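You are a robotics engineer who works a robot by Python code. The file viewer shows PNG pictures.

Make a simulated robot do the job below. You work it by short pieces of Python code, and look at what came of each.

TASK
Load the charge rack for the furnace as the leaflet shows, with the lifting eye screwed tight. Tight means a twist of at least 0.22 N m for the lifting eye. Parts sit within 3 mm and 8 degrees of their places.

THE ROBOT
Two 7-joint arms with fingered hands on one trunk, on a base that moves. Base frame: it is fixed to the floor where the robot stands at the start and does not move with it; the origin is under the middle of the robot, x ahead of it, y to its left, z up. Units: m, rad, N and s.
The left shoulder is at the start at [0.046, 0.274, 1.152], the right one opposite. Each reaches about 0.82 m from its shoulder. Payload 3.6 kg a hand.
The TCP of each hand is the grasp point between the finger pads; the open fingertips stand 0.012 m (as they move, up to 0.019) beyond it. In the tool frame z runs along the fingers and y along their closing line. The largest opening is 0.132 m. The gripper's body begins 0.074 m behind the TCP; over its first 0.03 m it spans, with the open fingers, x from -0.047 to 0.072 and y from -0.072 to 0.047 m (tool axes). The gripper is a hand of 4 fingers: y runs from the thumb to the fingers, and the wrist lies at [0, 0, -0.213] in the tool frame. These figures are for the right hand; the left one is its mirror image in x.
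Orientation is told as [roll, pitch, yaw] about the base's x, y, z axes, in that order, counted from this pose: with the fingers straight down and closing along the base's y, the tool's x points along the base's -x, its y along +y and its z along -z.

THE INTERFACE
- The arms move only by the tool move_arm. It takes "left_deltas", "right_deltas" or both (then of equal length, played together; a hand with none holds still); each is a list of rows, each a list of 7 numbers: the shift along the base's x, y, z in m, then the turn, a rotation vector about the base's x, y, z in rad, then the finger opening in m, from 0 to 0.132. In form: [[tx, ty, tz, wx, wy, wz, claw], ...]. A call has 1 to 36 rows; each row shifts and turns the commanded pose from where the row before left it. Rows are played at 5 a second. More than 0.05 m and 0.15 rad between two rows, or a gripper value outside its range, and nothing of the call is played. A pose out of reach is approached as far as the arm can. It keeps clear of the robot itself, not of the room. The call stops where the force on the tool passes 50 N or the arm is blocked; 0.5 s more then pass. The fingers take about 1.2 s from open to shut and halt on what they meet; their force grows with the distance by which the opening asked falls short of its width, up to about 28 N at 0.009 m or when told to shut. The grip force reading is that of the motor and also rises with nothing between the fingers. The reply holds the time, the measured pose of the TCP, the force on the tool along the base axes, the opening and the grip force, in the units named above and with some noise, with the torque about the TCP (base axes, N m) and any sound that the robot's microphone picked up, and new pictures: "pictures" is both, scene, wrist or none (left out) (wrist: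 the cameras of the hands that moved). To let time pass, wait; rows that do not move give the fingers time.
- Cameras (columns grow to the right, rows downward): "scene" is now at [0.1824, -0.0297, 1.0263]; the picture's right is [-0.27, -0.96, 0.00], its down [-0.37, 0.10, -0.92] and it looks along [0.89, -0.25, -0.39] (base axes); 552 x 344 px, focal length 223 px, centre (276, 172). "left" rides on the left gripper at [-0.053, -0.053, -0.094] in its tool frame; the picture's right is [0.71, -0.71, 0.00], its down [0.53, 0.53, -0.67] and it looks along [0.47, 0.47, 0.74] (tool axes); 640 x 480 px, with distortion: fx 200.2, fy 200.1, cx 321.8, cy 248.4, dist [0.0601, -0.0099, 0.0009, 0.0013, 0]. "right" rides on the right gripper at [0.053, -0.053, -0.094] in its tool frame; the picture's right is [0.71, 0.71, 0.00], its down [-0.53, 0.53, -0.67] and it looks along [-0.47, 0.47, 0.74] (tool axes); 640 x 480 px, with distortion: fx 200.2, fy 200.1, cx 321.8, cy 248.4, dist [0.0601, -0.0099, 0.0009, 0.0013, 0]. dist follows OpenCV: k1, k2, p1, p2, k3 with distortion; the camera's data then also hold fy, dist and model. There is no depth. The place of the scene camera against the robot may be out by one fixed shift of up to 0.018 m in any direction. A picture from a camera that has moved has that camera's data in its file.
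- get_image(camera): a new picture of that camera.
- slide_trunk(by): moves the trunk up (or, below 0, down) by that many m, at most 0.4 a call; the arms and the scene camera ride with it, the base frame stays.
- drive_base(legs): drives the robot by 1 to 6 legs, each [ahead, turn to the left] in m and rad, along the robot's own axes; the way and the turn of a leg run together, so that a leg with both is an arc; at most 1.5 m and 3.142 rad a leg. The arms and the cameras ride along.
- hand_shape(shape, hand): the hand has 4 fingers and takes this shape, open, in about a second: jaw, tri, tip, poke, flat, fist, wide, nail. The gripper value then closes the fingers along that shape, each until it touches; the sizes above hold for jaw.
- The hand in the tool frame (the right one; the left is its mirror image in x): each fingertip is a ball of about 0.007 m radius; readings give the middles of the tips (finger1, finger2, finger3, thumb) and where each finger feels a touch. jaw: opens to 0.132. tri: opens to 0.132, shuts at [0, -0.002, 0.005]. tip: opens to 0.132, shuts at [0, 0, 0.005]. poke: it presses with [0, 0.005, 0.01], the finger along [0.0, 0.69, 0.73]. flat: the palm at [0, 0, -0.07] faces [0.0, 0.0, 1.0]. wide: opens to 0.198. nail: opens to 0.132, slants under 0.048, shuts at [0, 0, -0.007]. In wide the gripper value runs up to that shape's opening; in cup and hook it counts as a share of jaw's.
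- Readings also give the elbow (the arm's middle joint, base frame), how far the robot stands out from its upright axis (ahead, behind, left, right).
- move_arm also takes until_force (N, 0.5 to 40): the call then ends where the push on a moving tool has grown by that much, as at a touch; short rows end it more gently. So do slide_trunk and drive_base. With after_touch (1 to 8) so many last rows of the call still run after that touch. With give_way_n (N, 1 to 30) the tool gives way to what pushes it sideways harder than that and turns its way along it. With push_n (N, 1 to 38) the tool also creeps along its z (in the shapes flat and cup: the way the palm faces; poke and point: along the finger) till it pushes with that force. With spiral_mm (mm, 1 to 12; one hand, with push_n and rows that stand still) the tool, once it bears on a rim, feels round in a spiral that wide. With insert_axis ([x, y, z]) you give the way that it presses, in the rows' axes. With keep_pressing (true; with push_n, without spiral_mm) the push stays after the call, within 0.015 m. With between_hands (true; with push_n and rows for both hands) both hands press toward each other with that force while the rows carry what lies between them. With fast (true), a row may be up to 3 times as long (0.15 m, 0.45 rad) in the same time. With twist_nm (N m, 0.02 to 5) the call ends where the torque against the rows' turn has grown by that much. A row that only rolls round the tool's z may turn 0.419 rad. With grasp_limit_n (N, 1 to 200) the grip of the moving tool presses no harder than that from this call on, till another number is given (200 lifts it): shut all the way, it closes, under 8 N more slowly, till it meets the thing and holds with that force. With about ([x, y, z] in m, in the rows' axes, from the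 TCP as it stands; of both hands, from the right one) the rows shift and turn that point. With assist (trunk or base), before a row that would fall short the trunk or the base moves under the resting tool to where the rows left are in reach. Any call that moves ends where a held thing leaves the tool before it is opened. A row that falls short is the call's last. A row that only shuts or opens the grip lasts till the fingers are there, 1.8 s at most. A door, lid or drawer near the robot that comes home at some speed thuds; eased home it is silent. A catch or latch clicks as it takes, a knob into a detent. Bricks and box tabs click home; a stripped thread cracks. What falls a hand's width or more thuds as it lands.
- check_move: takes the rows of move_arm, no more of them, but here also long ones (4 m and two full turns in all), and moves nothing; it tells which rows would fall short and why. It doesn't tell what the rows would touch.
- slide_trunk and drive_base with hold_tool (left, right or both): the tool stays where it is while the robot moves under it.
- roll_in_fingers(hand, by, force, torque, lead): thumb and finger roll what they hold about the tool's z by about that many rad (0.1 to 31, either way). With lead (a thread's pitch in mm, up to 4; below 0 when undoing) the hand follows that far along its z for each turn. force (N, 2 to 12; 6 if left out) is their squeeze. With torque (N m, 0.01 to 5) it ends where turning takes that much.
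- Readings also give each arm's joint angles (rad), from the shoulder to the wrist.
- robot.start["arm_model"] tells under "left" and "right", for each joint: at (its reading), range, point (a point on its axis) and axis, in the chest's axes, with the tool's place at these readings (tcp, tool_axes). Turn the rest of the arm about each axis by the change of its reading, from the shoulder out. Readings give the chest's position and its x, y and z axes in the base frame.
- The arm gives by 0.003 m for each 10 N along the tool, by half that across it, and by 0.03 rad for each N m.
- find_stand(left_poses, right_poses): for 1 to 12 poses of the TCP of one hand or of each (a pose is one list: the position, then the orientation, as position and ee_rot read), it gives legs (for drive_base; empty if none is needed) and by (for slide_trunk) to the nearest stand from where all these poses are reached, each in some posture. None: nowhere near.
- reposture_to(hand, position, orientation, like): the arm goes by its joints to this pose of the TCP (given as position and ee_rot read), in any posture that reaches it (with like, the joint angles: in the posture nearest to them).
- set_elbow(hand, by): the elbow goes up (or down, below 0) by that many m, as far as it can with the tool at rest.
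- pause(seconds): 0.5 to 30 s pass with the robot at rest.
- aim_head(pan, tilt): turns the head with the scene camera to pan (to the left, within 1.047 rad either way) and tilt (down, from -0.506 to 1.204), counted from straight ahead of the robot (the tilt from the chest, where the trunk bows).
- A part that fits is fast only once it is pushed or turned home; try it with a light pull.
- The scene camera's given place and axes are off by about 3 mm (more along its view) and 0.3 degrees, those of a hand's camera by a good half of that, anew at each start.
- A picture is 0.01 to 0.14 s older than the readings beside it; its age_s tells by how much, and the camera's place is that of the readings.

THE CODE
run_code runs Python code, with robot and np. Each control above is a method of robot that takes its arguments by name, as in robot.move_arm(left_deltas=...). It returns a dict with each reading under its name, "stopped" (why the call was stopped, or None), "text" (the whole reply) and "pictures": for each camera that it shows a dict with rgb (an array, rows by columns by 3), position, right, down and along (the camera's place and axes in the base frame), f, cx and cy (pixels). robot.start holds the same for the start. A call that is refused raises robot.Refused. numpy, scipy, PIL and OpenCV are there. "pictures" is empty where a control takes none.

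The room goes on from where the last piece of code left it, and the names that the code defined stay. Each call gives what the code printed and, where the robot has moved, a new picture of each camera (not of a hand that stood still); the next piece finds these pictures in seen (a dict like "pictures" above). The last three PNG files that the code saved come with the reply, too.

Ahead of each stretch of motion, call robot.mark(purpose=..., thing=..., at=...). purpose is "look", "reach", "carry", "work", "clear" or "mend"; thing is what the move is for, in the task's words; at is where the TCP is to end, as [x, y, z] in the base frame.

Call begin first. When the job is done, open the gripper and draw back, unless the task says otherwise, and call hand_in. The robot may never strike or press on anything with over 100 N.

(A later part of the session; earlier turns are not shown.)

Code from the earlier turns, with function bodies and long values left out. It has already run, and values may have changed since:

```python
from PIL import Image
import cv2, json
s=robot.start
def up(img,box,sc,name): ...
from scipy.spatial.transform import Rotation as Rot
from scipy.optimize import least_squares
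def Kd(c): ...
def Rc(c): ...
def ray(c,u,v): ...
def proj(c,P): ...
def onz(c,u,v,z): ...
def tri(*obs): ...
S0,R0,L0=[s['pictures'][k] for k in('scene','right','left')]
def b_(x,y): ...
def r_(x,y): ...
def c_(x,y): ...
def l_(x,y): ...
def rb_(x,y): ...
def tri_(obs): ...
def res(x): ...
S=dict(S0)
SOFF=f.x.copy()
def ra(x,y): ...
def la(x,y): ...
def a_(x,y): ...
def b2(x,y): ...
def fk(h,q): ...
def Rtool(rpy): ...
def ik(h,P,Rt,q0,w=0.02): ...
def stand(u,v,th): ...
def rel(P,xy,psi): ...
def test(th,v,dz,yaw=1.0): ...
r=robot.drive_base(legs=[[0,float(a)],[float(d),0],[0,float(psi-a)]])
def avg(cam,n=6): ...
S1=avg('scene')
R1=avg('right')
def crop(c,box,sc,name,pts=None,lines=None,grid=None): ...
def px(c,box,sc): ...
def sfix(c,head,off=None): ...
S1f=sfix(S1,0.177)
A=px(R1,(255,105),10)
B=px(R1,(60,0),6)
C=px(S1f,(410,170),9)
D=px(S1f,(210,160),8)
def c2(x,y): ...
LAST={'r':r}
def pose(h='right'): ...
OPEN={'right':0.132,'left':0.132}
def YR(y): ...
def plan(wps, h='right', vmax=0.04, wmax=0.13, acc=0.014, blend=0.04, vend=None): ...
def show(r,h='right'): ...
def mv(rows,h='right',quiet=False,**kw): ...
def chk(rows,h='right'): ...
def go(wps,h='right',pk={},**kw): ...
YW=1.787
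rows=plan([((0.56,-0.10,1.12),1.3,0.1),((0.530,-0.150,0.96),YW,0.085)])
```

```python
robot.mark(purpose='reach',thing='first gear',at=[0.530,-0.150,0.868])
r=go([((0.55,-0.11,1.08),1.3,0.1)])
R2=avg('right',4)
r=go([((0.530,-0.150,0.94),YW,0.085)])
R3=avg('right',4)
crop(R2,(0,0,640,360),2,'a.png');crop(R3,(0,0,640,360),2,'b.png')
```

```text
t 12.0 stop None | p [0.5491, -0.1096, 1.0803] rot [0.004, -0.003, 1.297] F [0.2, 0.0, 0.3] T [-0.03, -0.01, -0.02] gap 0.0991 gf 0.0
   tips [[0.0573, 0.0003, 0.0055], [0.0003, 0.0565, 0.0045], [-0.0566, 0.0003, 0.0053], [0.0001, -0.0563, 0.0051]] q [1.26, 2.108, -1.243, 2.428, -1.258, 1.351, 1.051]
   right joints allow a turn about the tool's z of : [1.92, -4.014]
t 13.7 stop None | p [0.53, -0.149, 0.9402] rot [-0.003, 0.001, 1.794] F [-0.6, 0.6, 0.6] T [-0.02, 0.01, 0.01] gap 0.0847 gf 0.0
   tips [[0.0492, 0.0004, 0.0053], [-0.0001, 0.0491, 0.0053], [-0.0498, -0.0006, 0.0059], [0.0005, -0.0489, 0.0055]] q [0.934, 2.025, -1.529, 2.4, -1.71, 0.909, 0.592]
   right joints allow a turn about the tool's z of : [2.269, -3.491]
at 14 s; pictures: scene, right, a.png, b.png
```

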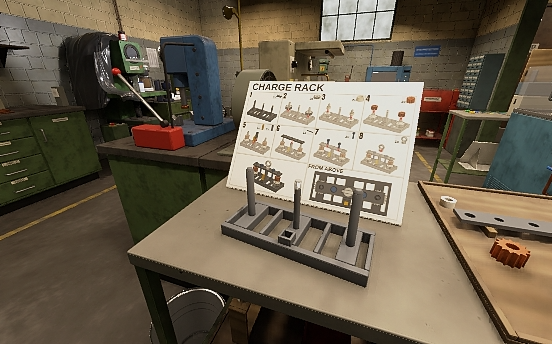

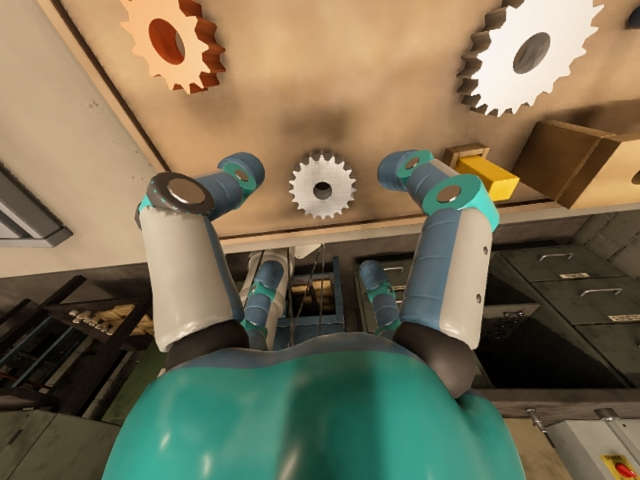

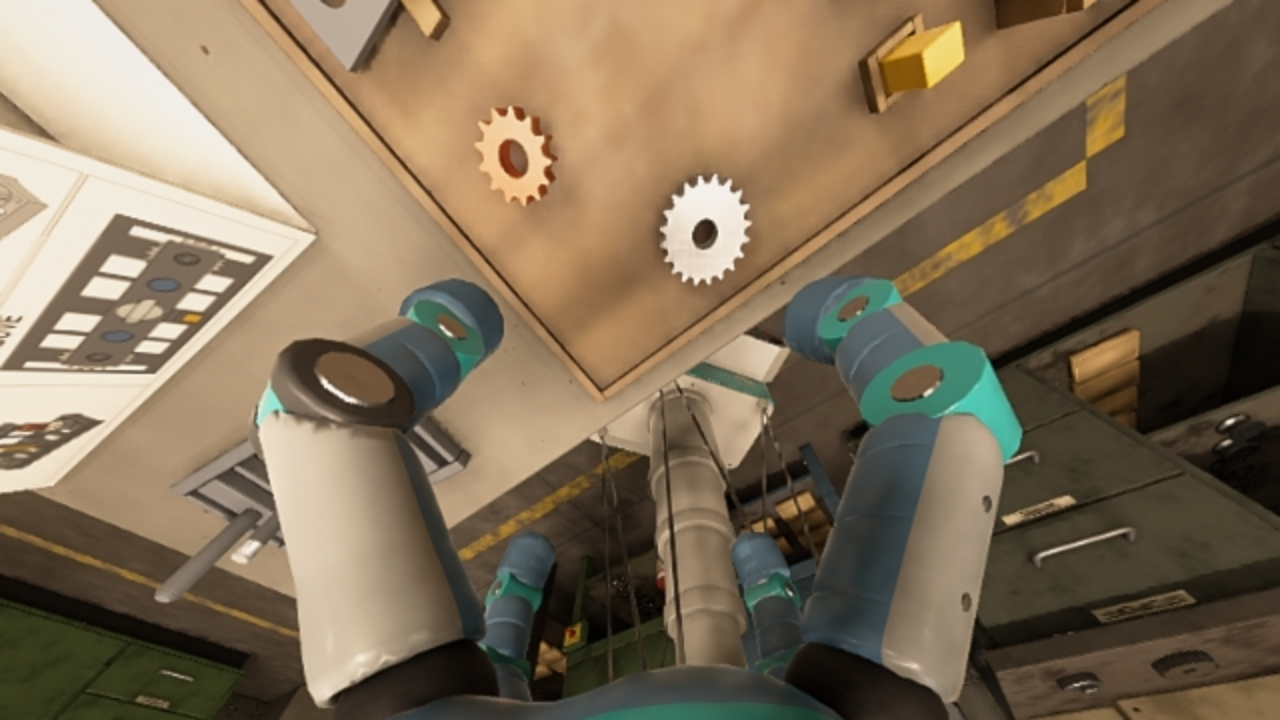

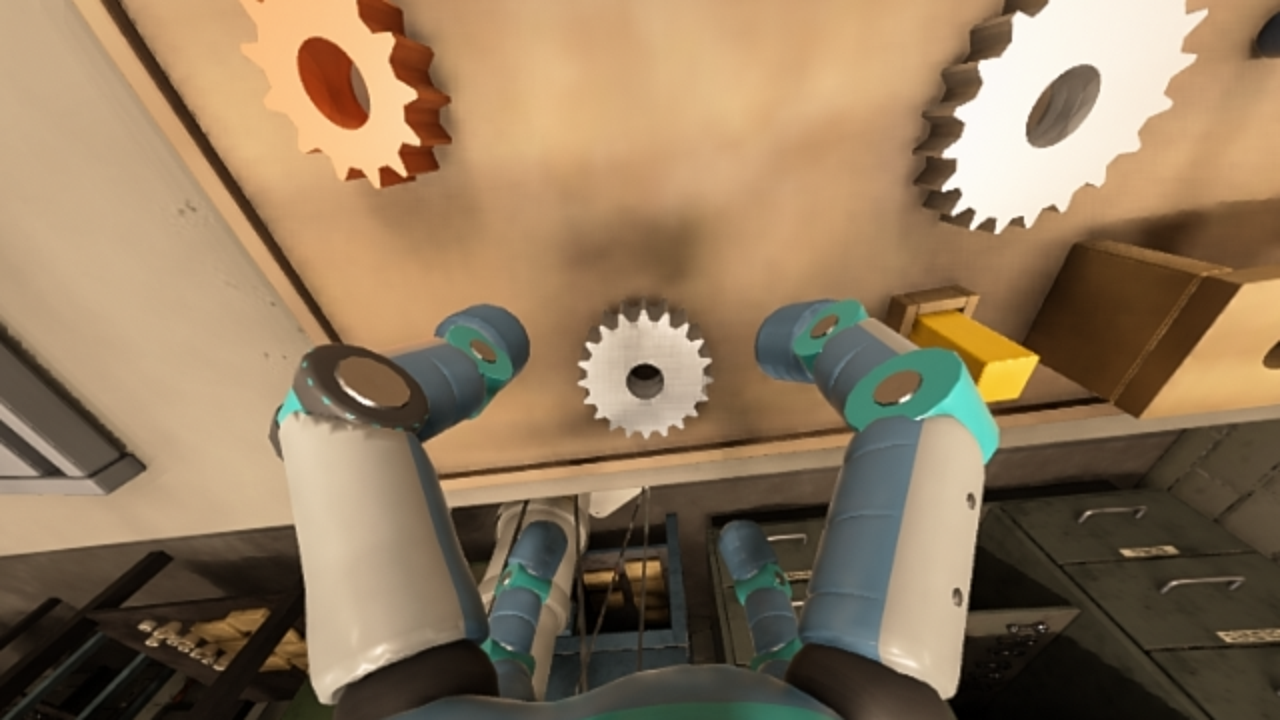

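```python
from scipy.ndimage import map_coordinates,gaussian_filter1d
def samp(c,P):
    uv=proj(c,P.reshape(-1,3));im=c['rgb'].astype(float)
    return np.stack([map_coordinates(im[...,k],[uv[:,1],uv[:,0]],order=3,mode='nearest') for k in range(3)],-1).reshape(*P.shape[:-1],3)
def topv(c,ctr,half=0.04,n=600,name=None,circ=None,grid=0.01):
    # picture up = +x, left = +y
    g=np.linspace(half,-half,n);X,Y=np.meshgrid(g,g,indexing='ij')
    P=np.stack([ctr[0]+X,ctr[1]+Y,0*X+ctr[2]],-1)
    uv=proj(c,P.reshape(-1,3)).reshape(n,n,2).astype(np.float32)
    a=cv2.remap(c['rgb'],uv[...,0],uv[...,1],cv2.INTER_CUBIC)
    k=(n-1)/2/half;m=(n-1)/2
    cv2.drawMarker(a,(n//2,n//2),(255,0,255),cv2.MARKER_CROSS,16,1)
    for rr in (circ or []): cv2.circle(a,(int(m*16),int(m*16)),int(rr*k*16),(0,255,0),1,cv2.LINE_AA,4)
    if name:Image.fromarray(a).save(name)
    return a
def edgepts(c,ctr,r,w=0.003,sign=0,angs=None):
    angs=np.linspace(0,2*np.pi,48,endpoint=False) if angs is None else angs
    rs=np.linspace(r-w,r+w,61);D=np.c_[np.cos(angs),np.sin(angs),0*angs]
    P=np.array(ctr)+D[:,None]*rs[None,:,None];I=(samp(c,P).clip(0,255))
    G=gaussian_filter1d(I,2,axis=1,order=1)
    g=np.linalg.norm(G,axis=-1) if sign==0 else sign*G.mean(-1)
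    k=g[:,3:-3].argmax(1)+3;st=g[np.arange(len(k)),k]
    return (np.array(ctr)+D*rs[k][:,None]),st
def fitc(c,ctr,r,w=0.003,sign=0,angs=None,fixr=False):
    ctr=np.array(ctr,float)
    for it in range(3):
        E,st=edgepts(c,ctr,r,w,sign,angs);wt=np.sqrt(np.clip(st/np.median(st),0,1))
        f=least_squares(lambda x:wt*(np.linalg.norm(E[:,:2]-x[:2],axis=1)-(r if fixr else x[2])),[ctr[0],ctr[1],r],loss='soft_l1',f_scale=2e-4,x_scale=1e-3)
        ctr[:2]=f.x[:2];r=r if fixr else f.x[2];w=max(w*0.6,0.0012)
    return ctr,r,np.median(np.abs(f.fun))
def obs(c,P): return (c,*proj(c,P)[0])
def mtri(cs,ctr,r,**kw):
    o=[]
    for c in cs:
        q,rr,e=fitc(c,ctr,r,**kw);o.append(obs(c,q));print('   ',q.round(4),round(rr,4),round(e,5))
    return tri(*o)
print(mtri([R2,R3,R0],(0.530,-0.150,0.871),0.0075,sign=1))
print(mtri([R2,R3,R0],(0.641,-0.127,0.879),0.0075,sign=1))
print(mtri([R3,R0],(0.536,-0.287,0.871),0.0075,sign=1))
Image.fromarray(np.hstack([topv(R3,(0.530,-0.150,0.871),circ=[.0075,.025,.03]),topv(R2,(0.530,-0.150,0.871),circ=[.0075,.025,.03])])).save('a.png')
```

```text
[ 0.5281 -0.1491  0.871 ] 0.0079 0.0001
    [ 0.527  -0.1467  0.871 ] 0.0082 6e-05
    [ 0.5312 -0.149   0.871 ] 0.0075 0.00019
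(array([ 0.5289, -0.1492,  0.8754]), [[-0.1, 0.2], [1.3, -1.0], [0.3, 0.3]])
    [ 0.642  -0.1256  0.879 ] 0.008 8e-05
    [ 0.6426 -0.1228  0.879 ] 0.0082 4e-05
    [ 0.6428 -0.1264  0.879 ] 0.0074 9e-05
(array([ 0.6414, -0.1258,  0.8815]), [[0.0, 0.3], [2.7, -1.9], [0.3, 0.5]])
    [ 0.5323 -0.2882  0.871 ] 0.0082 5e-05
    [ 0.5361 -0.2864  0.871 ] 0.0072 0.00011
(array([ 0.5338, -0.2861,  0.8748]), [[0.6, -0.6], [0.1, 0.0]])
at 14 s; pictures: a.png
```

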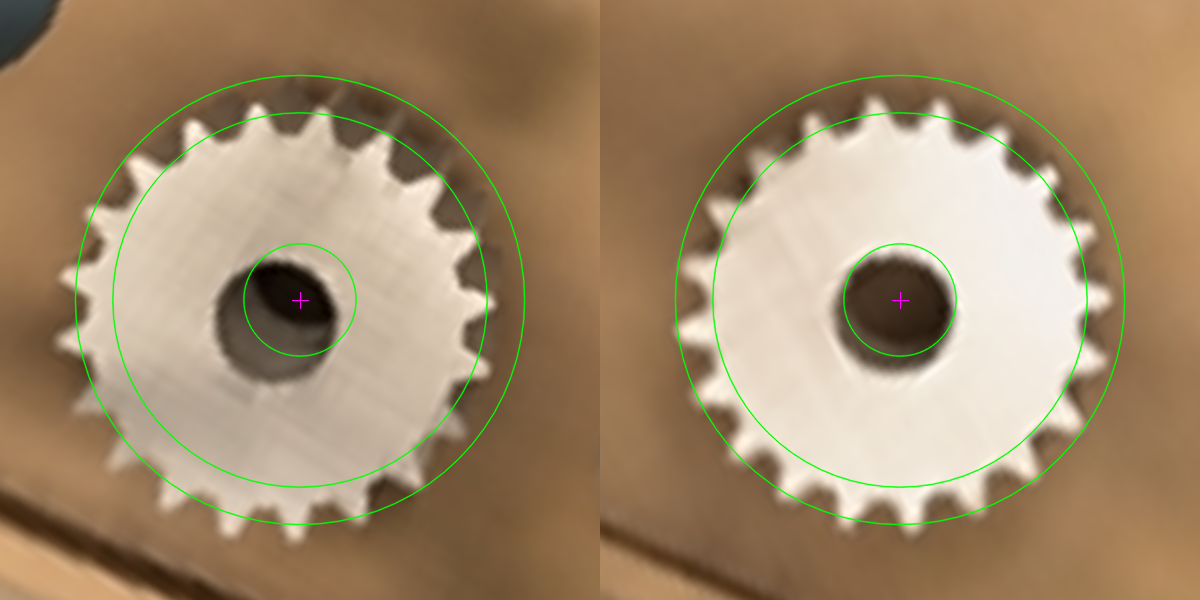

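```python
robot.mark(purpose='reach',thing='first gear',at=[0.5285,-0.1485,0.871])
r=go([((0.5285,-0.1485,0.871),YW,0.074)],pk=dict(vmax=0.025,acc=0.01))
R4=avg('right',3)
r=mv([[0,0,0,0,0,0,0.0]],grasp_limit_n=20)
R5=avg('right',3)
print(mtri([R2,R3,R4],(0.5285,-0.1485,0.873),0.008,sign=1))
print(fitc(R5,(0.5285,-0.1485,0.873),0.008,sign=1))
```

```text
t 15.1 stop None | p [0.5313, -0.1487, 0.8827] rot [-0.047, 0.006, 1.786] F [0.2, -2.7, 27.8] T [0.21, -1.16, -0.07] gap 0.073 gf 0.1
   tips [[0.044, -0.0002, 0.0049], [0.0006, 0.0447, 0.0046], [-0.0436, 0.0002, 0.0047], [-0.0001, -0.0419, 0.0034]] q [0.81, 1.885, -1.59, 2.334, -1.972, 0.768, 0.771]
   right_touch : [None, None, None, [0.0002, -0.0417, 0.0071]]
   right joints allow a turn about the tool's z of : [2.269, -3.665]
t 16.8 stop None | p [0.5311, -0.1487, 0.8827] rot [-0.052, 0.008, 1.785] F [0.6, -1.3, 26.2] T [0.22, -1.12, -0.07] gap 0.0537 gf 0.0
   tips [[0.0291, 0.0005, 0.0065], [-0.0005, 0.0217, 0.0056], [-0.0222, -0.0004, 0.0051], [0.0003, -0.0421, 0.0036]] q [0.808, 1.887, -1.59, 2.335, -1.977, 0.764, 0.773]
   left_mean force : [-0.06, -0.14, 0.15]
   right_mean force : [0.69, -1.76, 27.4]
   right_touch : [[0.0243, -0.0037, 0.0067], None, [-0.0171, -0.0033, 0.0057], [-0.0004, -0.0418, 0.0083]]
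   right joints allow a turn about the tool's z of : [2.269, -3.665]
    [ 0.5285 -0.1493  0.873 ] 0.0079 0.0001
    [ 0.5278 -0.1473  0.873 ] 0.0081 7e-05
    [ 0.5301 -0.1489  0.873 ] 0.0081 0.00028
(array([ 0.5283, -0.1482,  0.8719]), [[-0.5, 0.8], [0.6, -1.6], [0.6, 1.4]])
(array([ 0.52851565, -0.150241  ,  0.873     ]), np.float64(0.007451245577605652), np.float64(0.0002669569418245299))
at 17 s; pictures: scene, right
```

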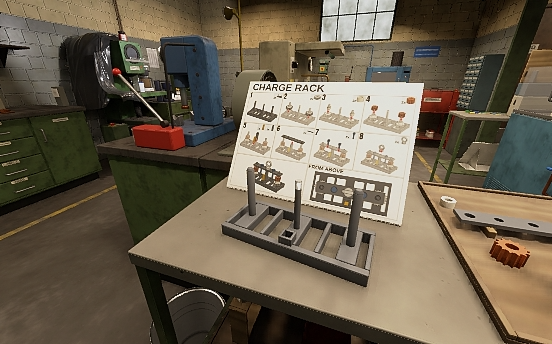

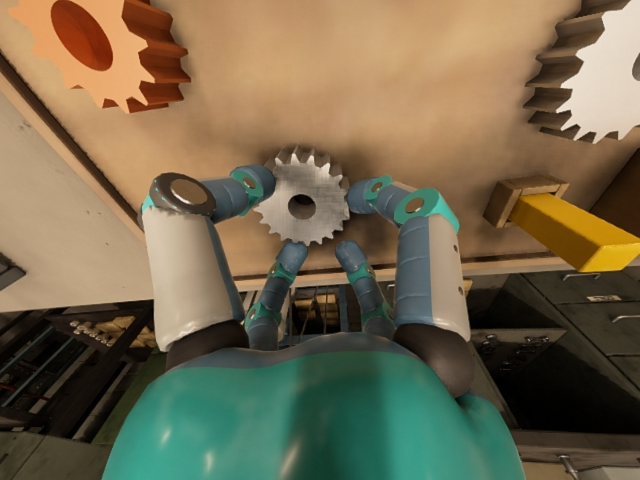

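```python
def tipsW(r,h='right'):
    R=Rtool(r[h+'_ee_rot']);return np.array(r[h+'_position'])+np.array(r[h+'_fingertips'])@R.T
print(tipsW(r).round(4)); print(R4['position'],R4['along'],R5['position'])
a=crop(R4,(200,110,440,310),4,None);b=crop(R5,(200,110,440,310),4,None,pts=tipsW(r))
Image.fromarray(np.hstack([a,b])).save('a.png')
Image.fromarray(np.hstack([topv(R4,(0.5285,-0.1485,0.873),half=.06,circ=[.008,.029]),topv(R5,(0.5285,-0.1485,0.873),half=.06,circ=[.008,.029])])).save('b.png')
```

```text
[[ 0.5371 -0.1772  0.8764]
 [ 0.5101 -0.1528  0.876 ]
 [ 0.527  -0.1269  0.8775]
 [ 0.5724 -0.14    0.8813]]
[ 0.5913 -0.1871  0.9782] [-0.5263  0.3628 -0.769 ] [ 0.5912 -0.1887  0.9796]
at 17 s; pictures: a.png, b.png
```

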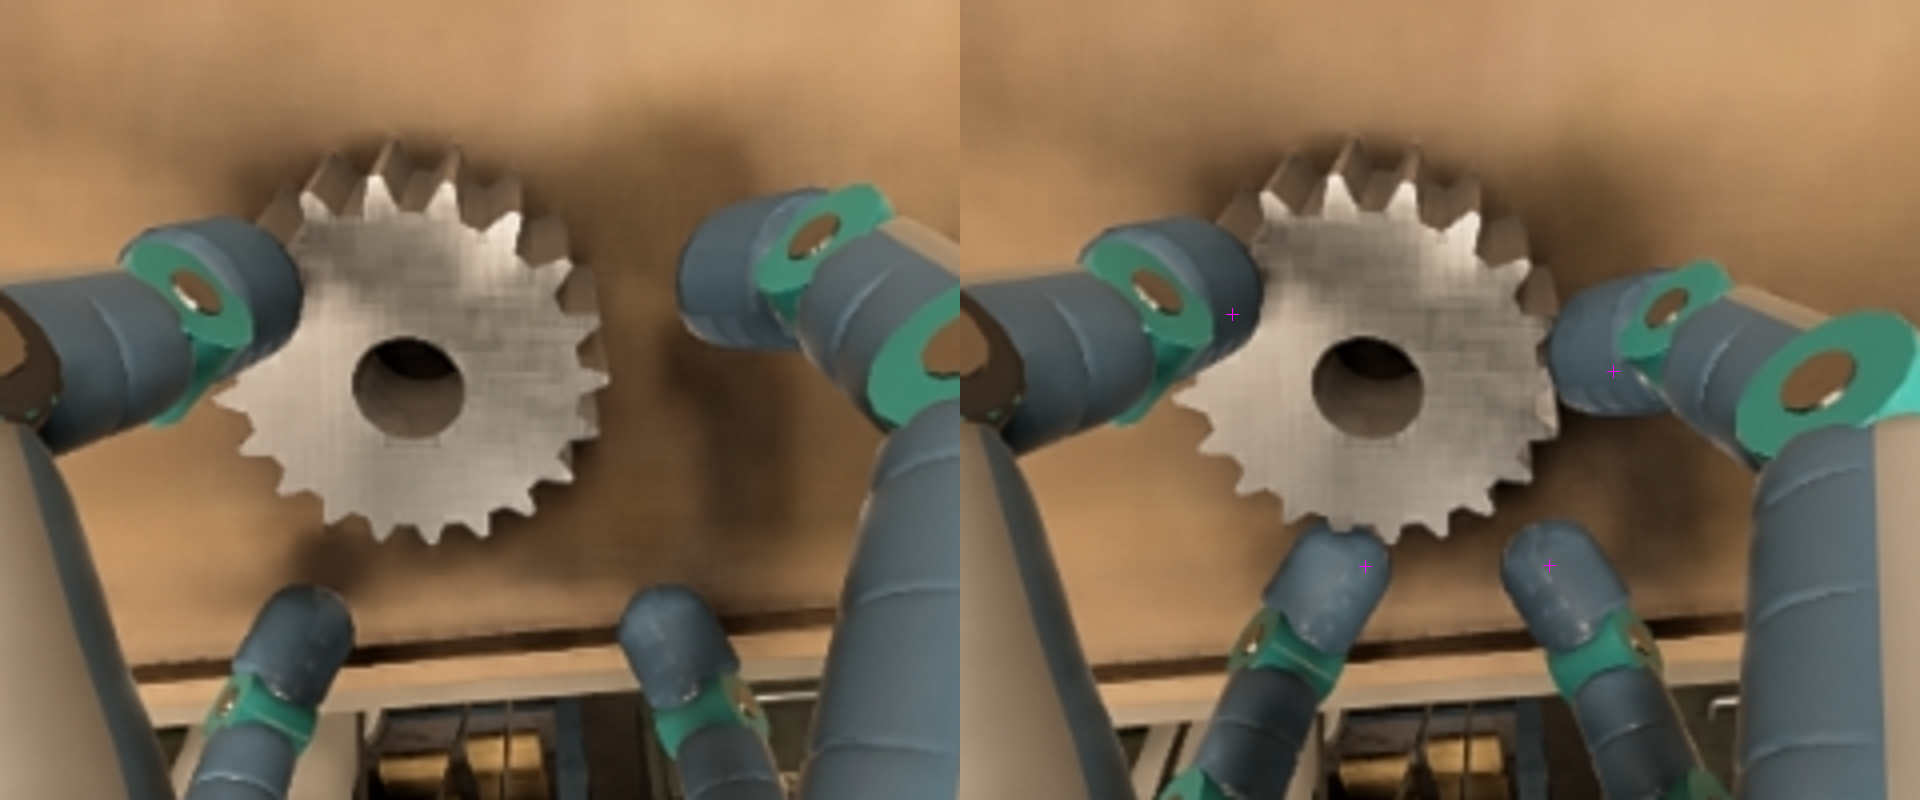

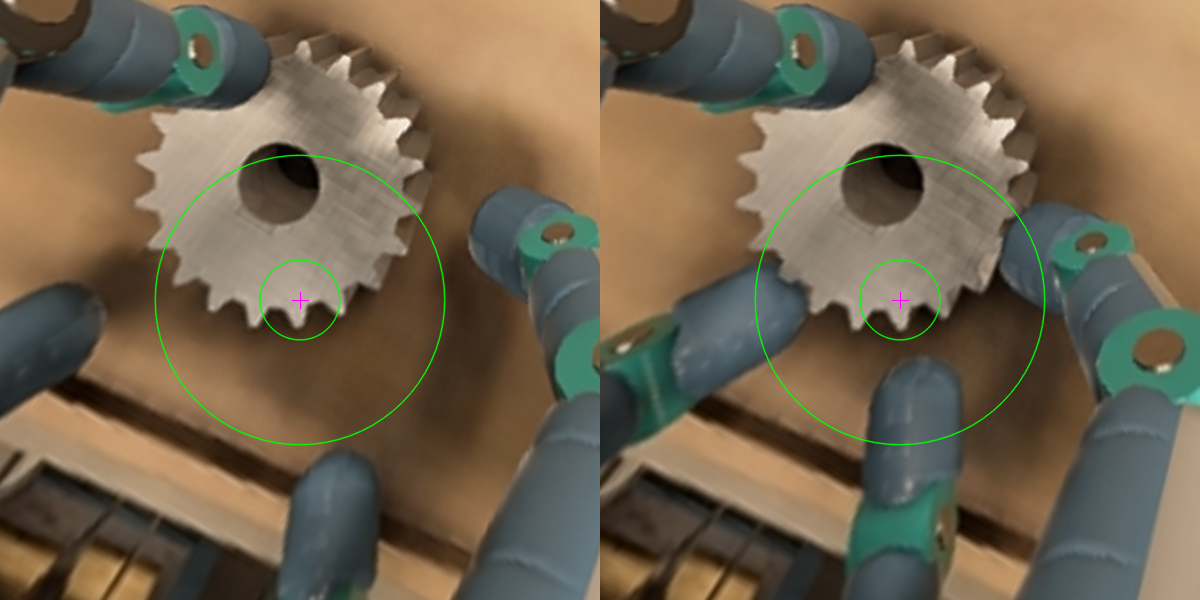

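```python
Image.fromarray(np.vstack([np.hstack([topv(c,(0.56,-0.19,0.873),half=.15,n=700,circ=[.008]) for c in (R3,R4)])])).save('a.png')
print(fitc(R4,(0.642,-0.1245,0.880),0.008,sign=1),fitc(R3,(0.642,-0.1245,0.880),0.008,sign=1))
print(fitc(R5,(0.5515,-0.145,0.873),0.008,sign=1))
print(r['text'])
```

```text
(array([ 0.64286962, -0.12162058,  0.88      ]), np.float64(0.008237932118236663), np.float64(3.512840252064432e-05)) (array([ 0.64226649, -0.12326903,  0.88      ]), np.float64(0.008141759239485055), np.float64(3.666818403150109e-05))
(array([ 0.55158588, -0.14499149,  0.873     ]), np.float64(0.008303446373304615), np.float64(4.0008061985313814e-05))
clock: 16.8
left_position: [0.6689, 0.4612, 1.3411]
left_ee_rot: [-0.003, -0.001, 0.179]
left_wrist_force: [0.2, 0.0, 0.4]
left_mean force: [-0.06, -0.14, 0.15]
left_torque: [0.01, -0.01, 0.03]
left_finger_gap: 0.1319
left_grasp_force: 0.0
left_shape: jaw
left_fingertips: [[-0.0728, 0.0, 0.0045], [0.0003, 0.073, 0.0046], [0.0726, -0.0004, 0.0048], [0.0006, -0.0728, 0.0047]]
left_joint angles: [2.077, 0.639, -1.206, 1.021, -1.166, 2.014, -0.611]
left_elbow: [0.4697, 0.6198, 1.4202]
right_position: [0.5311, -0.1487, 0.8827]
right_ee_rot: [-0.052, 0.008, 1.785]
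right_wrist_force: [0.6, -1.3, 26.2]
right_mean force: [0.69, -1.76, 27.4]
right_torque: [0.22, -1.12, -0.07]
right_finger_gap: 0.0537
right_grasp_force: 0.0
right_shape: jaw
right_fingertips: [[0.0291, 0.0005, 0.0065], [-0.0005, 0.0217, 0.0056], [-0.0222, -0.0004, 0.0051], [0.0003, -0.0421, 0.0036]]
right_touch: [[0.0243, -0.0037, 0.0067], -, [-0.0171, -0.0033, 0.0057], [-0.0004, -0.0418, 0.0083]]
right_joint angles: [0.808, 1.887, -1.59, 2.335, -1.977, 0.764, 0.773]
right_elbow: [0.3809, -0.2936, 1.3036]
right joints allow a turn about the tool's z of: [2.269, -3.665]
trunk travel left (down, up): [-0.498, 0.177]
robot x, y, heading: [0.2242, 0.2719, 0.177]
stands out: [0.551, 0.25, 0.374, 0.654]
chest position: [0.2264, 0.2711, 1.2215]
chest axes: [[0.984, 0.1777, -0.0099], [-0.1777, 0.9841, -0.0014], [0.0095, 0.0032, 0.9999]]
head pan, tilt: [-0.276, 0.396]
at 17 s; pictures: a.png
```

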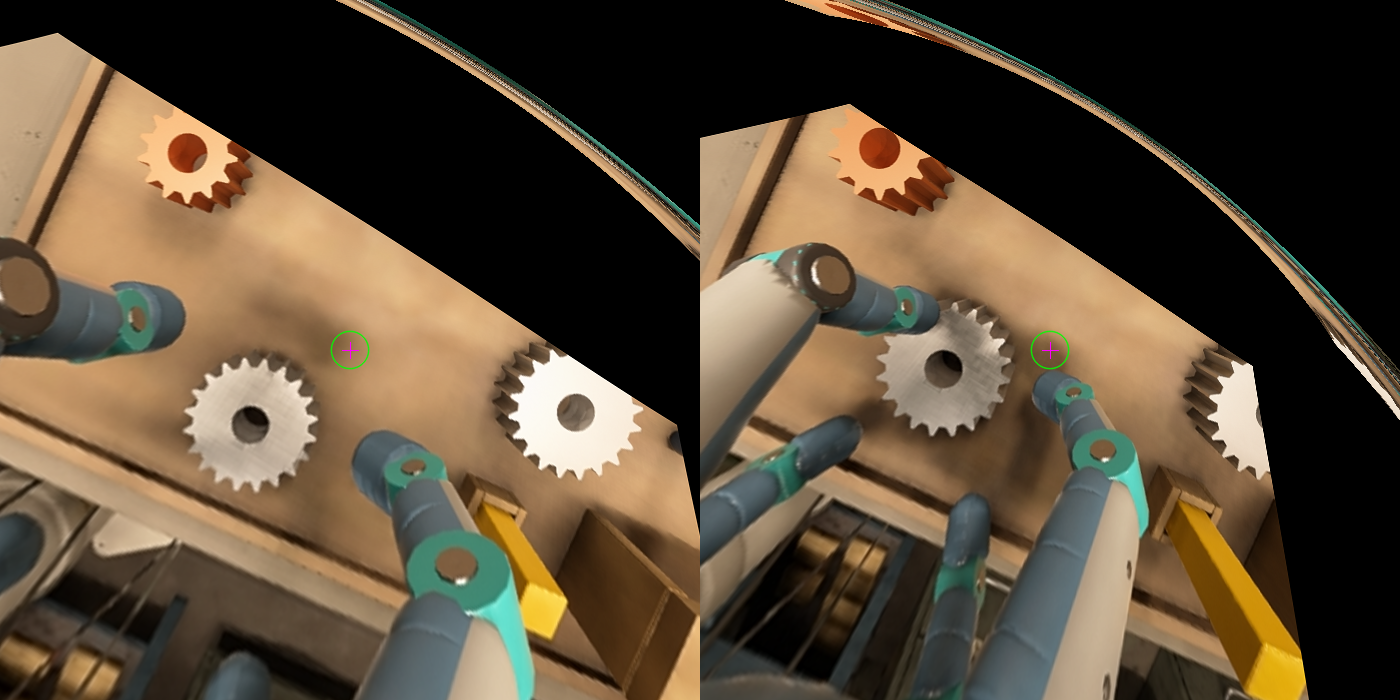

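```python
qa=np.array([0.934, 2.025, -1.529, 2.4, -1.71, 0.909, 0.592]);qb=np.array([0.81, 1.885, -1.59, 2.334, -1.972, 0.768, 0.771])
CA1=np.array(r['chest axes']).T
for i in range(7):
    q=qa.copy();q[i]=qb[i];print(i+1,(CA1@(fk('right',q)[0]-fk('right',qa)[0])).round(3))
robot.mark(purpose='mend',thing='first gear',at=[0.5515,-0.1455,0.900])
r=mv([[0,0,0.004,0,0,0,0.078],[0,0,0.008,0,0,0,0.078],[0,0,0.009,0,0,0,0.078],[0.004,0.0005,0.006,0,0,0,0.078],[0.008,0.001,0.002,0,0,0,0.078],[0.007,0.001,0,0,0,0,0.078],[0.004,0.0005,0,0,0,0,0.078]])
R6=avg('right',3)
print(fitc(R6,(0.5515,-0.145,0.873),0.008,sign=1))
```

```text
1 [-0.042 -0.014 -0.021]
2 [-0.001  0.046 -0.02 ]
3 [-0.02  -0.006 -0.011]
4 [ 0.016 -0.023 -0.   ]
5 [ 0.034 -0.027  0.005]
6 [0.021 0.022 0.002]
7 [-0.  0. -0.]
t 18.5 stop None | p [0.551, -0.1466, 0.9006] rot [0.002, 0.002, 1.784] F [0.0, -0.1, 0.1] T [0.02, -0.03, 0.0] gap 0.0783 gf 0.1
   tips [[0.0459, -0.0002, 0.0053], [-0.0001, 0.044, 0.0058], [-0.0469, 0.0002, 0.0058], [0.0, -0.0455, 0.0053]] q [0.869, 1.869, -1.529, 2.29, -1.794, 0.876, 0.665]
   right joints allow a turn about the tool's z of : [2.269, -3.665]
(array([ 0.55005332, -0.14611817,  0.873     ]), np.float64(0.008172083880110951), np.float64(4.6056350407459173e-05))
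at 19 s; pictures: scene, right
```

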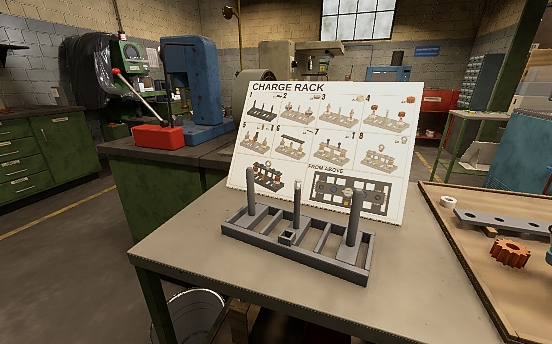

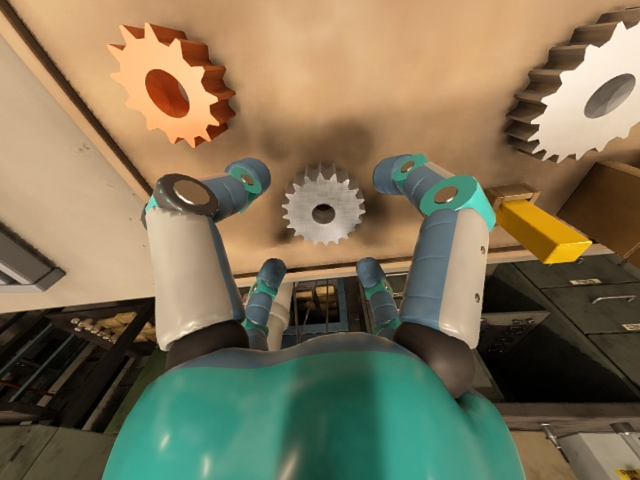

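```python
def line(target,h='right',step=0.005,op=None,yaw=None):
    p0,r0=pose(h);d=np.array(target)-p0;n=max(1,int(np.ceil(np.linalg.norm(d)/step-1e-6)))
    w=np.zeros(3) if yaw is None else (YR(yaw)*r0.inv()).as_rotvec()
    return [[*map(float,d/n),*map(float,w/n),OPEN[h] if op is None else op] for i in range(n)]
robot.mark(purpose='reach',thing='first gear',at=[0.5503,-0.1465,0.871])
r=mv(line((0.5503,-0.1465,0.871)),until_force=4)
R7=avg('right',3)
print(fitc(R7,(0.5503,-0.1465,0.873),0.008,sign=1))
if r['stopped'] is None and abs(r['right_wrist_force'][2])<2:
    r=mv([[0,0,0,0,0,0,0.0]],grasp_limit_n=20)
    R8=avg('right',3)
    print(fitc(R8,(0.5503,-0.1465,0.873),0.008,sign=1))
    crop(R8,(200,110,440,310),4,'a.png',pts=tipsW(r))
```

```text
t 20.6 stop stopped in row 6 (right hand): the force on the tool changed by as much as was asked; the commanded pose now lies on the row's line, as far along as the tool got | p [0.5502, -0.145, 0.8723] rot [0.002, 0.002, 1.784] F [0.3, -1.2, 2.8] T [0.01, 0.07, 0.0] gap 0.0782 gf 0.1
   tips [[0.0459, -0.0002, 0.0053], [-0.0008, 0.0449, 0.0054], [-0.0469, 0.0002, 0.0058], [0.0, -0.0455, 0.0053]] q [0.82, 1.801, -1.55, 2.248, -1.876, 0.833, 0.716]
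   right_touch : [None, [-0.0007, 0.0471, 0.0134], [-0.0476, -0.0011, 0.0139], None]
   right joints allow a turn about the tool's z of : [2.269, -3.665]
   stopped in row 6 (right hand) : the force on the tool changed by as much as was asked; the commanded pose now lies on the row's line, as far along as the tool got
(array([ 0.55062825, -0.14618586,  0.873     ]), np.float64(0.008191869858430624), np.float64(4.3756987353486126e-05))
at 21 s; pictures: scene, right
```

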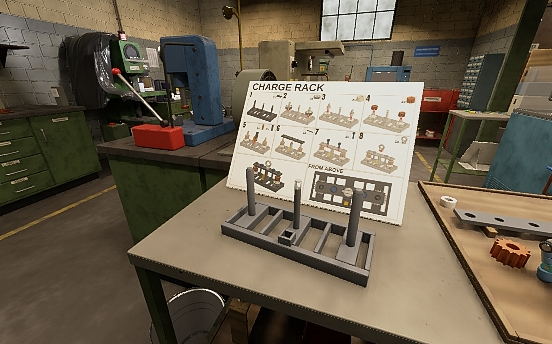

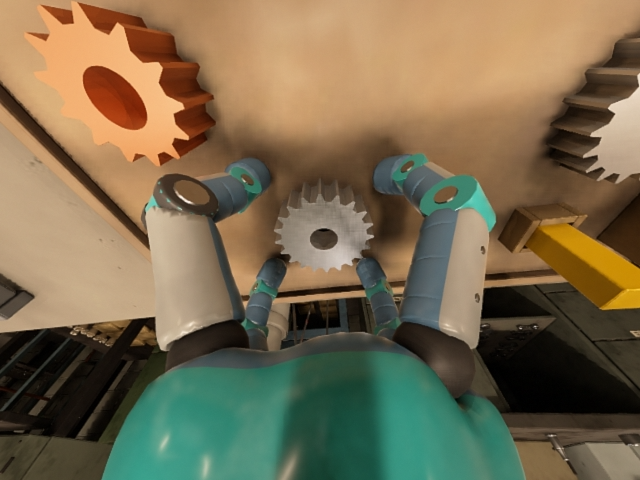

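```python
ZF=0.8585
r=mv([[0,0,0.003,0,0,0,0.072],[0,0,0,0,0,0,0.0]],grasp_limit_n=20)
R8=avg('right',3)
for z in(0.873,0.8765):print(fitc(R8,(0.5503,-0.1465,z),0.008,sign=1))
print(tipsW(r).mean(0))
crop(R8,(200,110,440,310),4,'a.png',pts=tipsW(r))
```

```text
t 21.7 stop None | p [0.5506, -0.1464, 0.8732] rot [0.0, 0.003, 1.784] F [-0.5, -0.3, -0.3] T [-0.02, 0.0, -0.06] gap 0.051 gf 20.3
   tips [[0.0304, 0.0008, 0.0044], [0.0005, 0.0283, 0.0038], [-0.0292, -0.0001, 0.0049], [-0.0004, -0.031, 0.0038]] q [0.822, 1.808, -1.548, 2.25, -1.869, 0.834, 0.71]
   right_touch : [[0.0256, 0.0002, 0.0043], [0.0003, 0.0245, 0.0041], [-0.0262, -0.001, 0.0037], [-0.0005, -0.027, 0.0036]]
   right joints allow a turn about the tool's z of : [2.269, -3.665]
(array([ 0.54879474, -0.14310555,  0.873     ]), np.float64(0.008424798725201969), np.float64(3.733722433946768e-05))
(array([ 0.551152  , -0.14467681,  0.8765    ]), np.float64(0.008121636655943851), np.float64(3.6599575079304143e-05))
[ 0.55116013 -0.14662423  0.86897599]
at 22 s; pictures: scene, right, a.png
```

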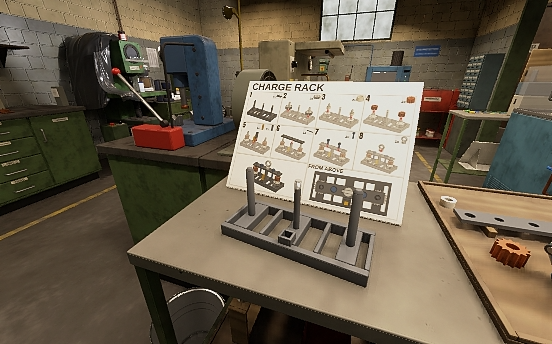

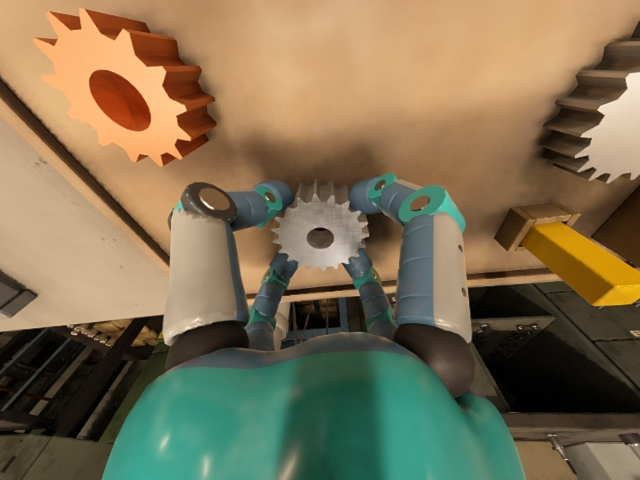

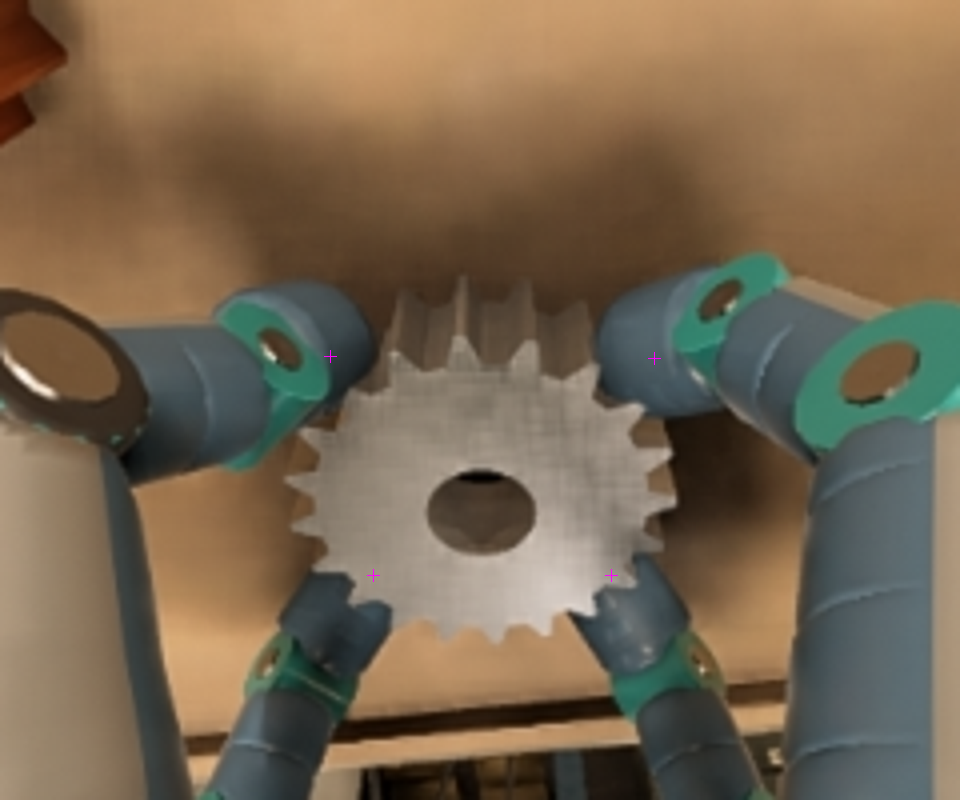

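```python
PR=np.array([0.683,0.1135,0.971]);PC=np.array([0.7345,0.194,0.966]);PL=np.array([0.786,0.2745,0.971])
ev=(PL-PR)/np.linalg.norm(PL-PR);eu=np.array([ev[1],-ev[0],0]);ez=np.array([0,0,1.])
robot.mark(purpose='carry',thing='first gear',at=[0.786,0.2745,0.905])
p=pose()[0]
r=go([(p+[0,0,0.09],None,None),((0.59,-0.03,1.04),None,None),(PR-0.035*eu+0.03*ev+0.075*ez,YW,None)],pk=dict(vmax=0.035,acc=0.009))
V1=avg('right',3);Sa=avg('scene',3)
r=go([(PL-0.03*eu+0.06*ez,YW,None)],pk=dict(vmax=0.03,acc=0.008))
V2=avg('right',3);Sb=avg('scene',3)
crop(V1,(100,40,420,280),4,'a.png',pts=[PR,PC,PL]);crop(V2,(220,40,540,280),4,'b.png',pts=[PR,PC,PL])
```

```text
t 25.3 stop None | p [0.6695, 0.1584, 1.0471] rot [0.003, 0.001, 1.781] F [-0.2, 0.8, -3.1] T [0.03, -0.01, -0.02] gap 0.0509 gf 19.7
   tips [[0.0304, 0.0008, 0.0044], [0.0005, 0.0283, 0.0038], [-0.0292, -0.0001, 0.0049], [-0.0004, -0.031, 0.0038]] q [1.442, 0.986, -1.243, 1.951, -1.491, 1.55, 1.227]
   right_touch : [[0.0262, 0.0006, 0.0038], [-0.0006, 0.0232, 0.0043], [-0.0244, 0.0002, 0.0041], [-0.0001, -0.0276, 0.0047]]
   right joints allow a turn about the tool's z of : [1.745, -4.189]
t 27.7 stop None | p [0.7605, 0.2897, 1.031] rot [-0.007, -0.003, 1.792] F [-0.2, 0.0, -2.5] T [0.0, -0.02, -0.03] gap 0.0509 gf 19.5
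   tips [[0.0304, 0.0008, 0.0044], [0.0005, 0.0283, 0.0038], [-0.0292, -0.0001, 0.0049], [-0.0004, -0.031, 0.0038]] q [1.548, 0.492, -1.293, 1.218, -1.543, 1.552, 0.986]
   right_touch : [[0.0262, -0.0005, 0.0035], [-0.0004, 0.0239, 0.0039], [-0.0251, -0.0009, 0.0033], [-0.0002, -0.0271, 0.0044]]
   right joints allow a turn about the tool's z of : [1.92, -3.84]
at 28 s; pictures: scene, right, a.png, b.png
```

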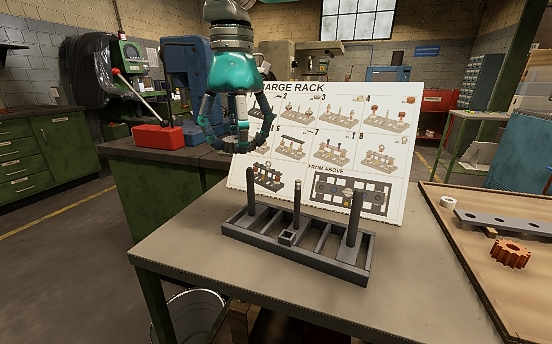

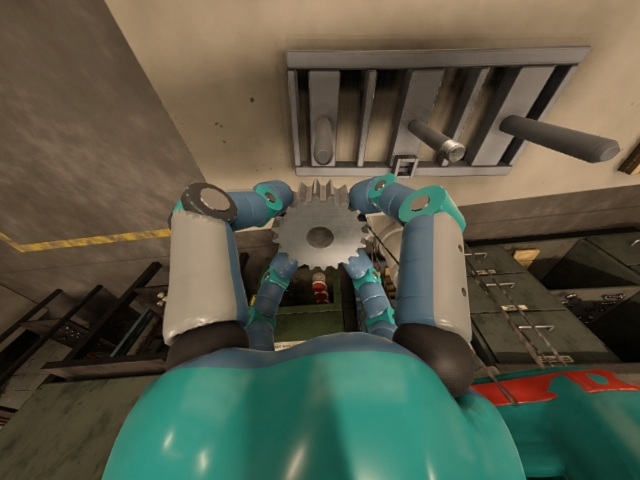

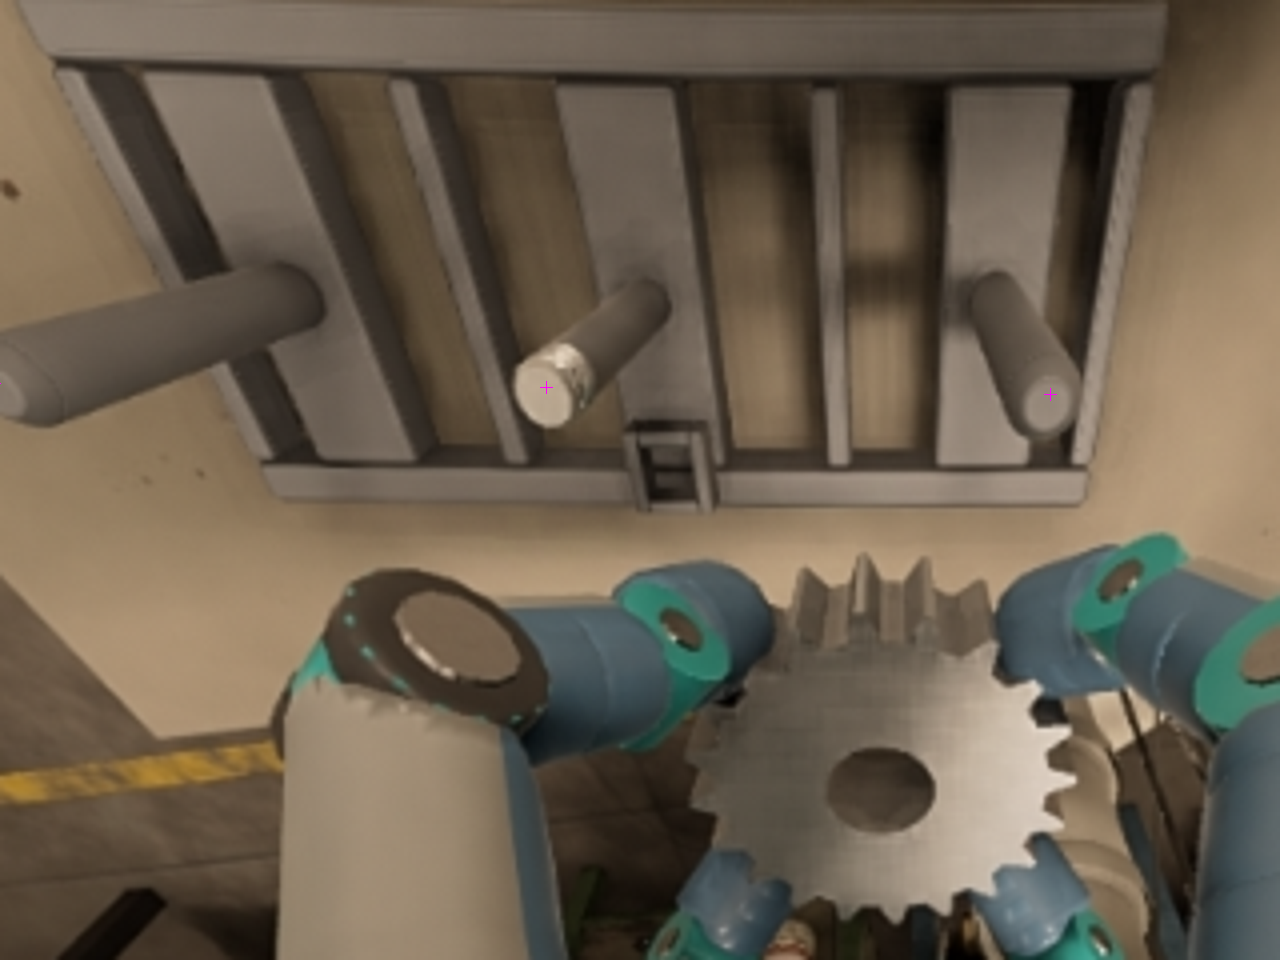

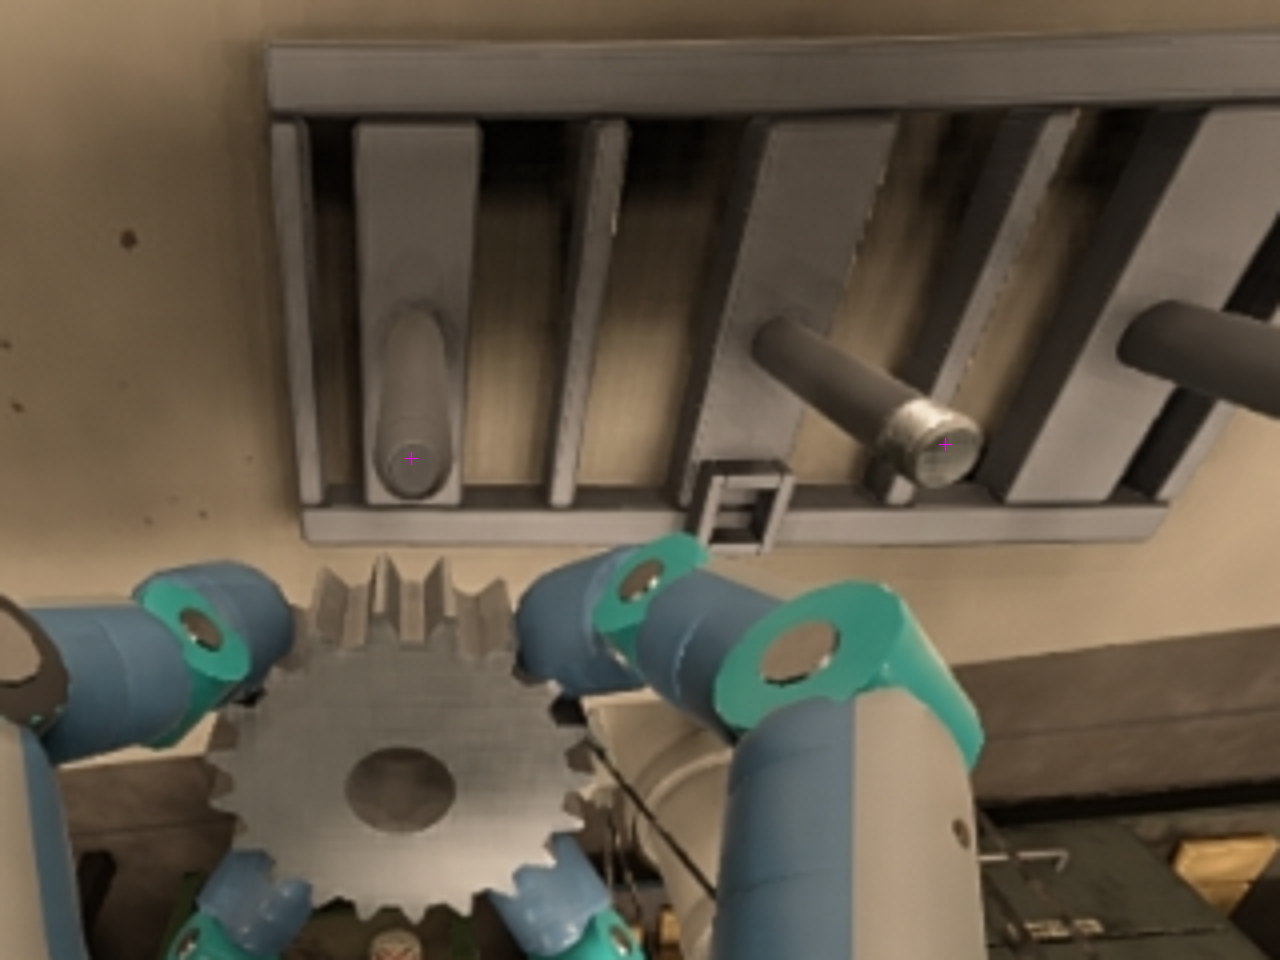

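```python
Image.fromarray(np.vstack([np.hstack([topv(c,P,half=.015,n=400,circ=[.004,.007]) for P in (PL,PC,PR)]) for c in (V1,V2)])).save('a.png')
print(mtri([V1,V2],PC,0.0053,w=0.002))
def cam2tool(c,r,P):
    # point in the tool frame, by the camera's nominal mount
    X=Rc(c)@(np.array(P)-c['position'])
    return MC+MR.T@X
MC=np.array([0.053,-0.053,-0.094]);
Rt=Rtool(r['right_ee_rot']);print(Rt.T@(V2['position']-r['right_position']),(Rc(V2)@Rt).round(4))
Rt=Rtool(s['right_ee_rot']);print(Rt.T@(R0['position']-s['right_position']),(Rc(R0)@Rt).round(4))
crop(Sb,(190,60,300,260),6,'b.png')
```

```text
[0.7342 0.1953 0.966 ] 0.0055 0.00026
    [0.733  0.1945 0.966 ] 0.0061 0.00021
(array([0.734 , 0.1949, 0.9673]), [[0.1, 0.4], [0.1, -0.4]])
[ 0.05322182 -0.05442328 -0.0928814 ] [[ 0.7073  0.7069 -0.0008]
 [-0.5261  0.5257 -0.6685]
 [-0.4721  0.4732  0.7437]]
[ 0.05193387 -0.05185177 -0.09279632] [[ 7.079e-01  7.063e-01  2.000e-04]
 [-5.255e-01  5.270e-01 -6.679e-01]
 [-4.718e-01  4.727e-01  7.442e-01]]
at 28 s; pictures: a.png, b.png
```

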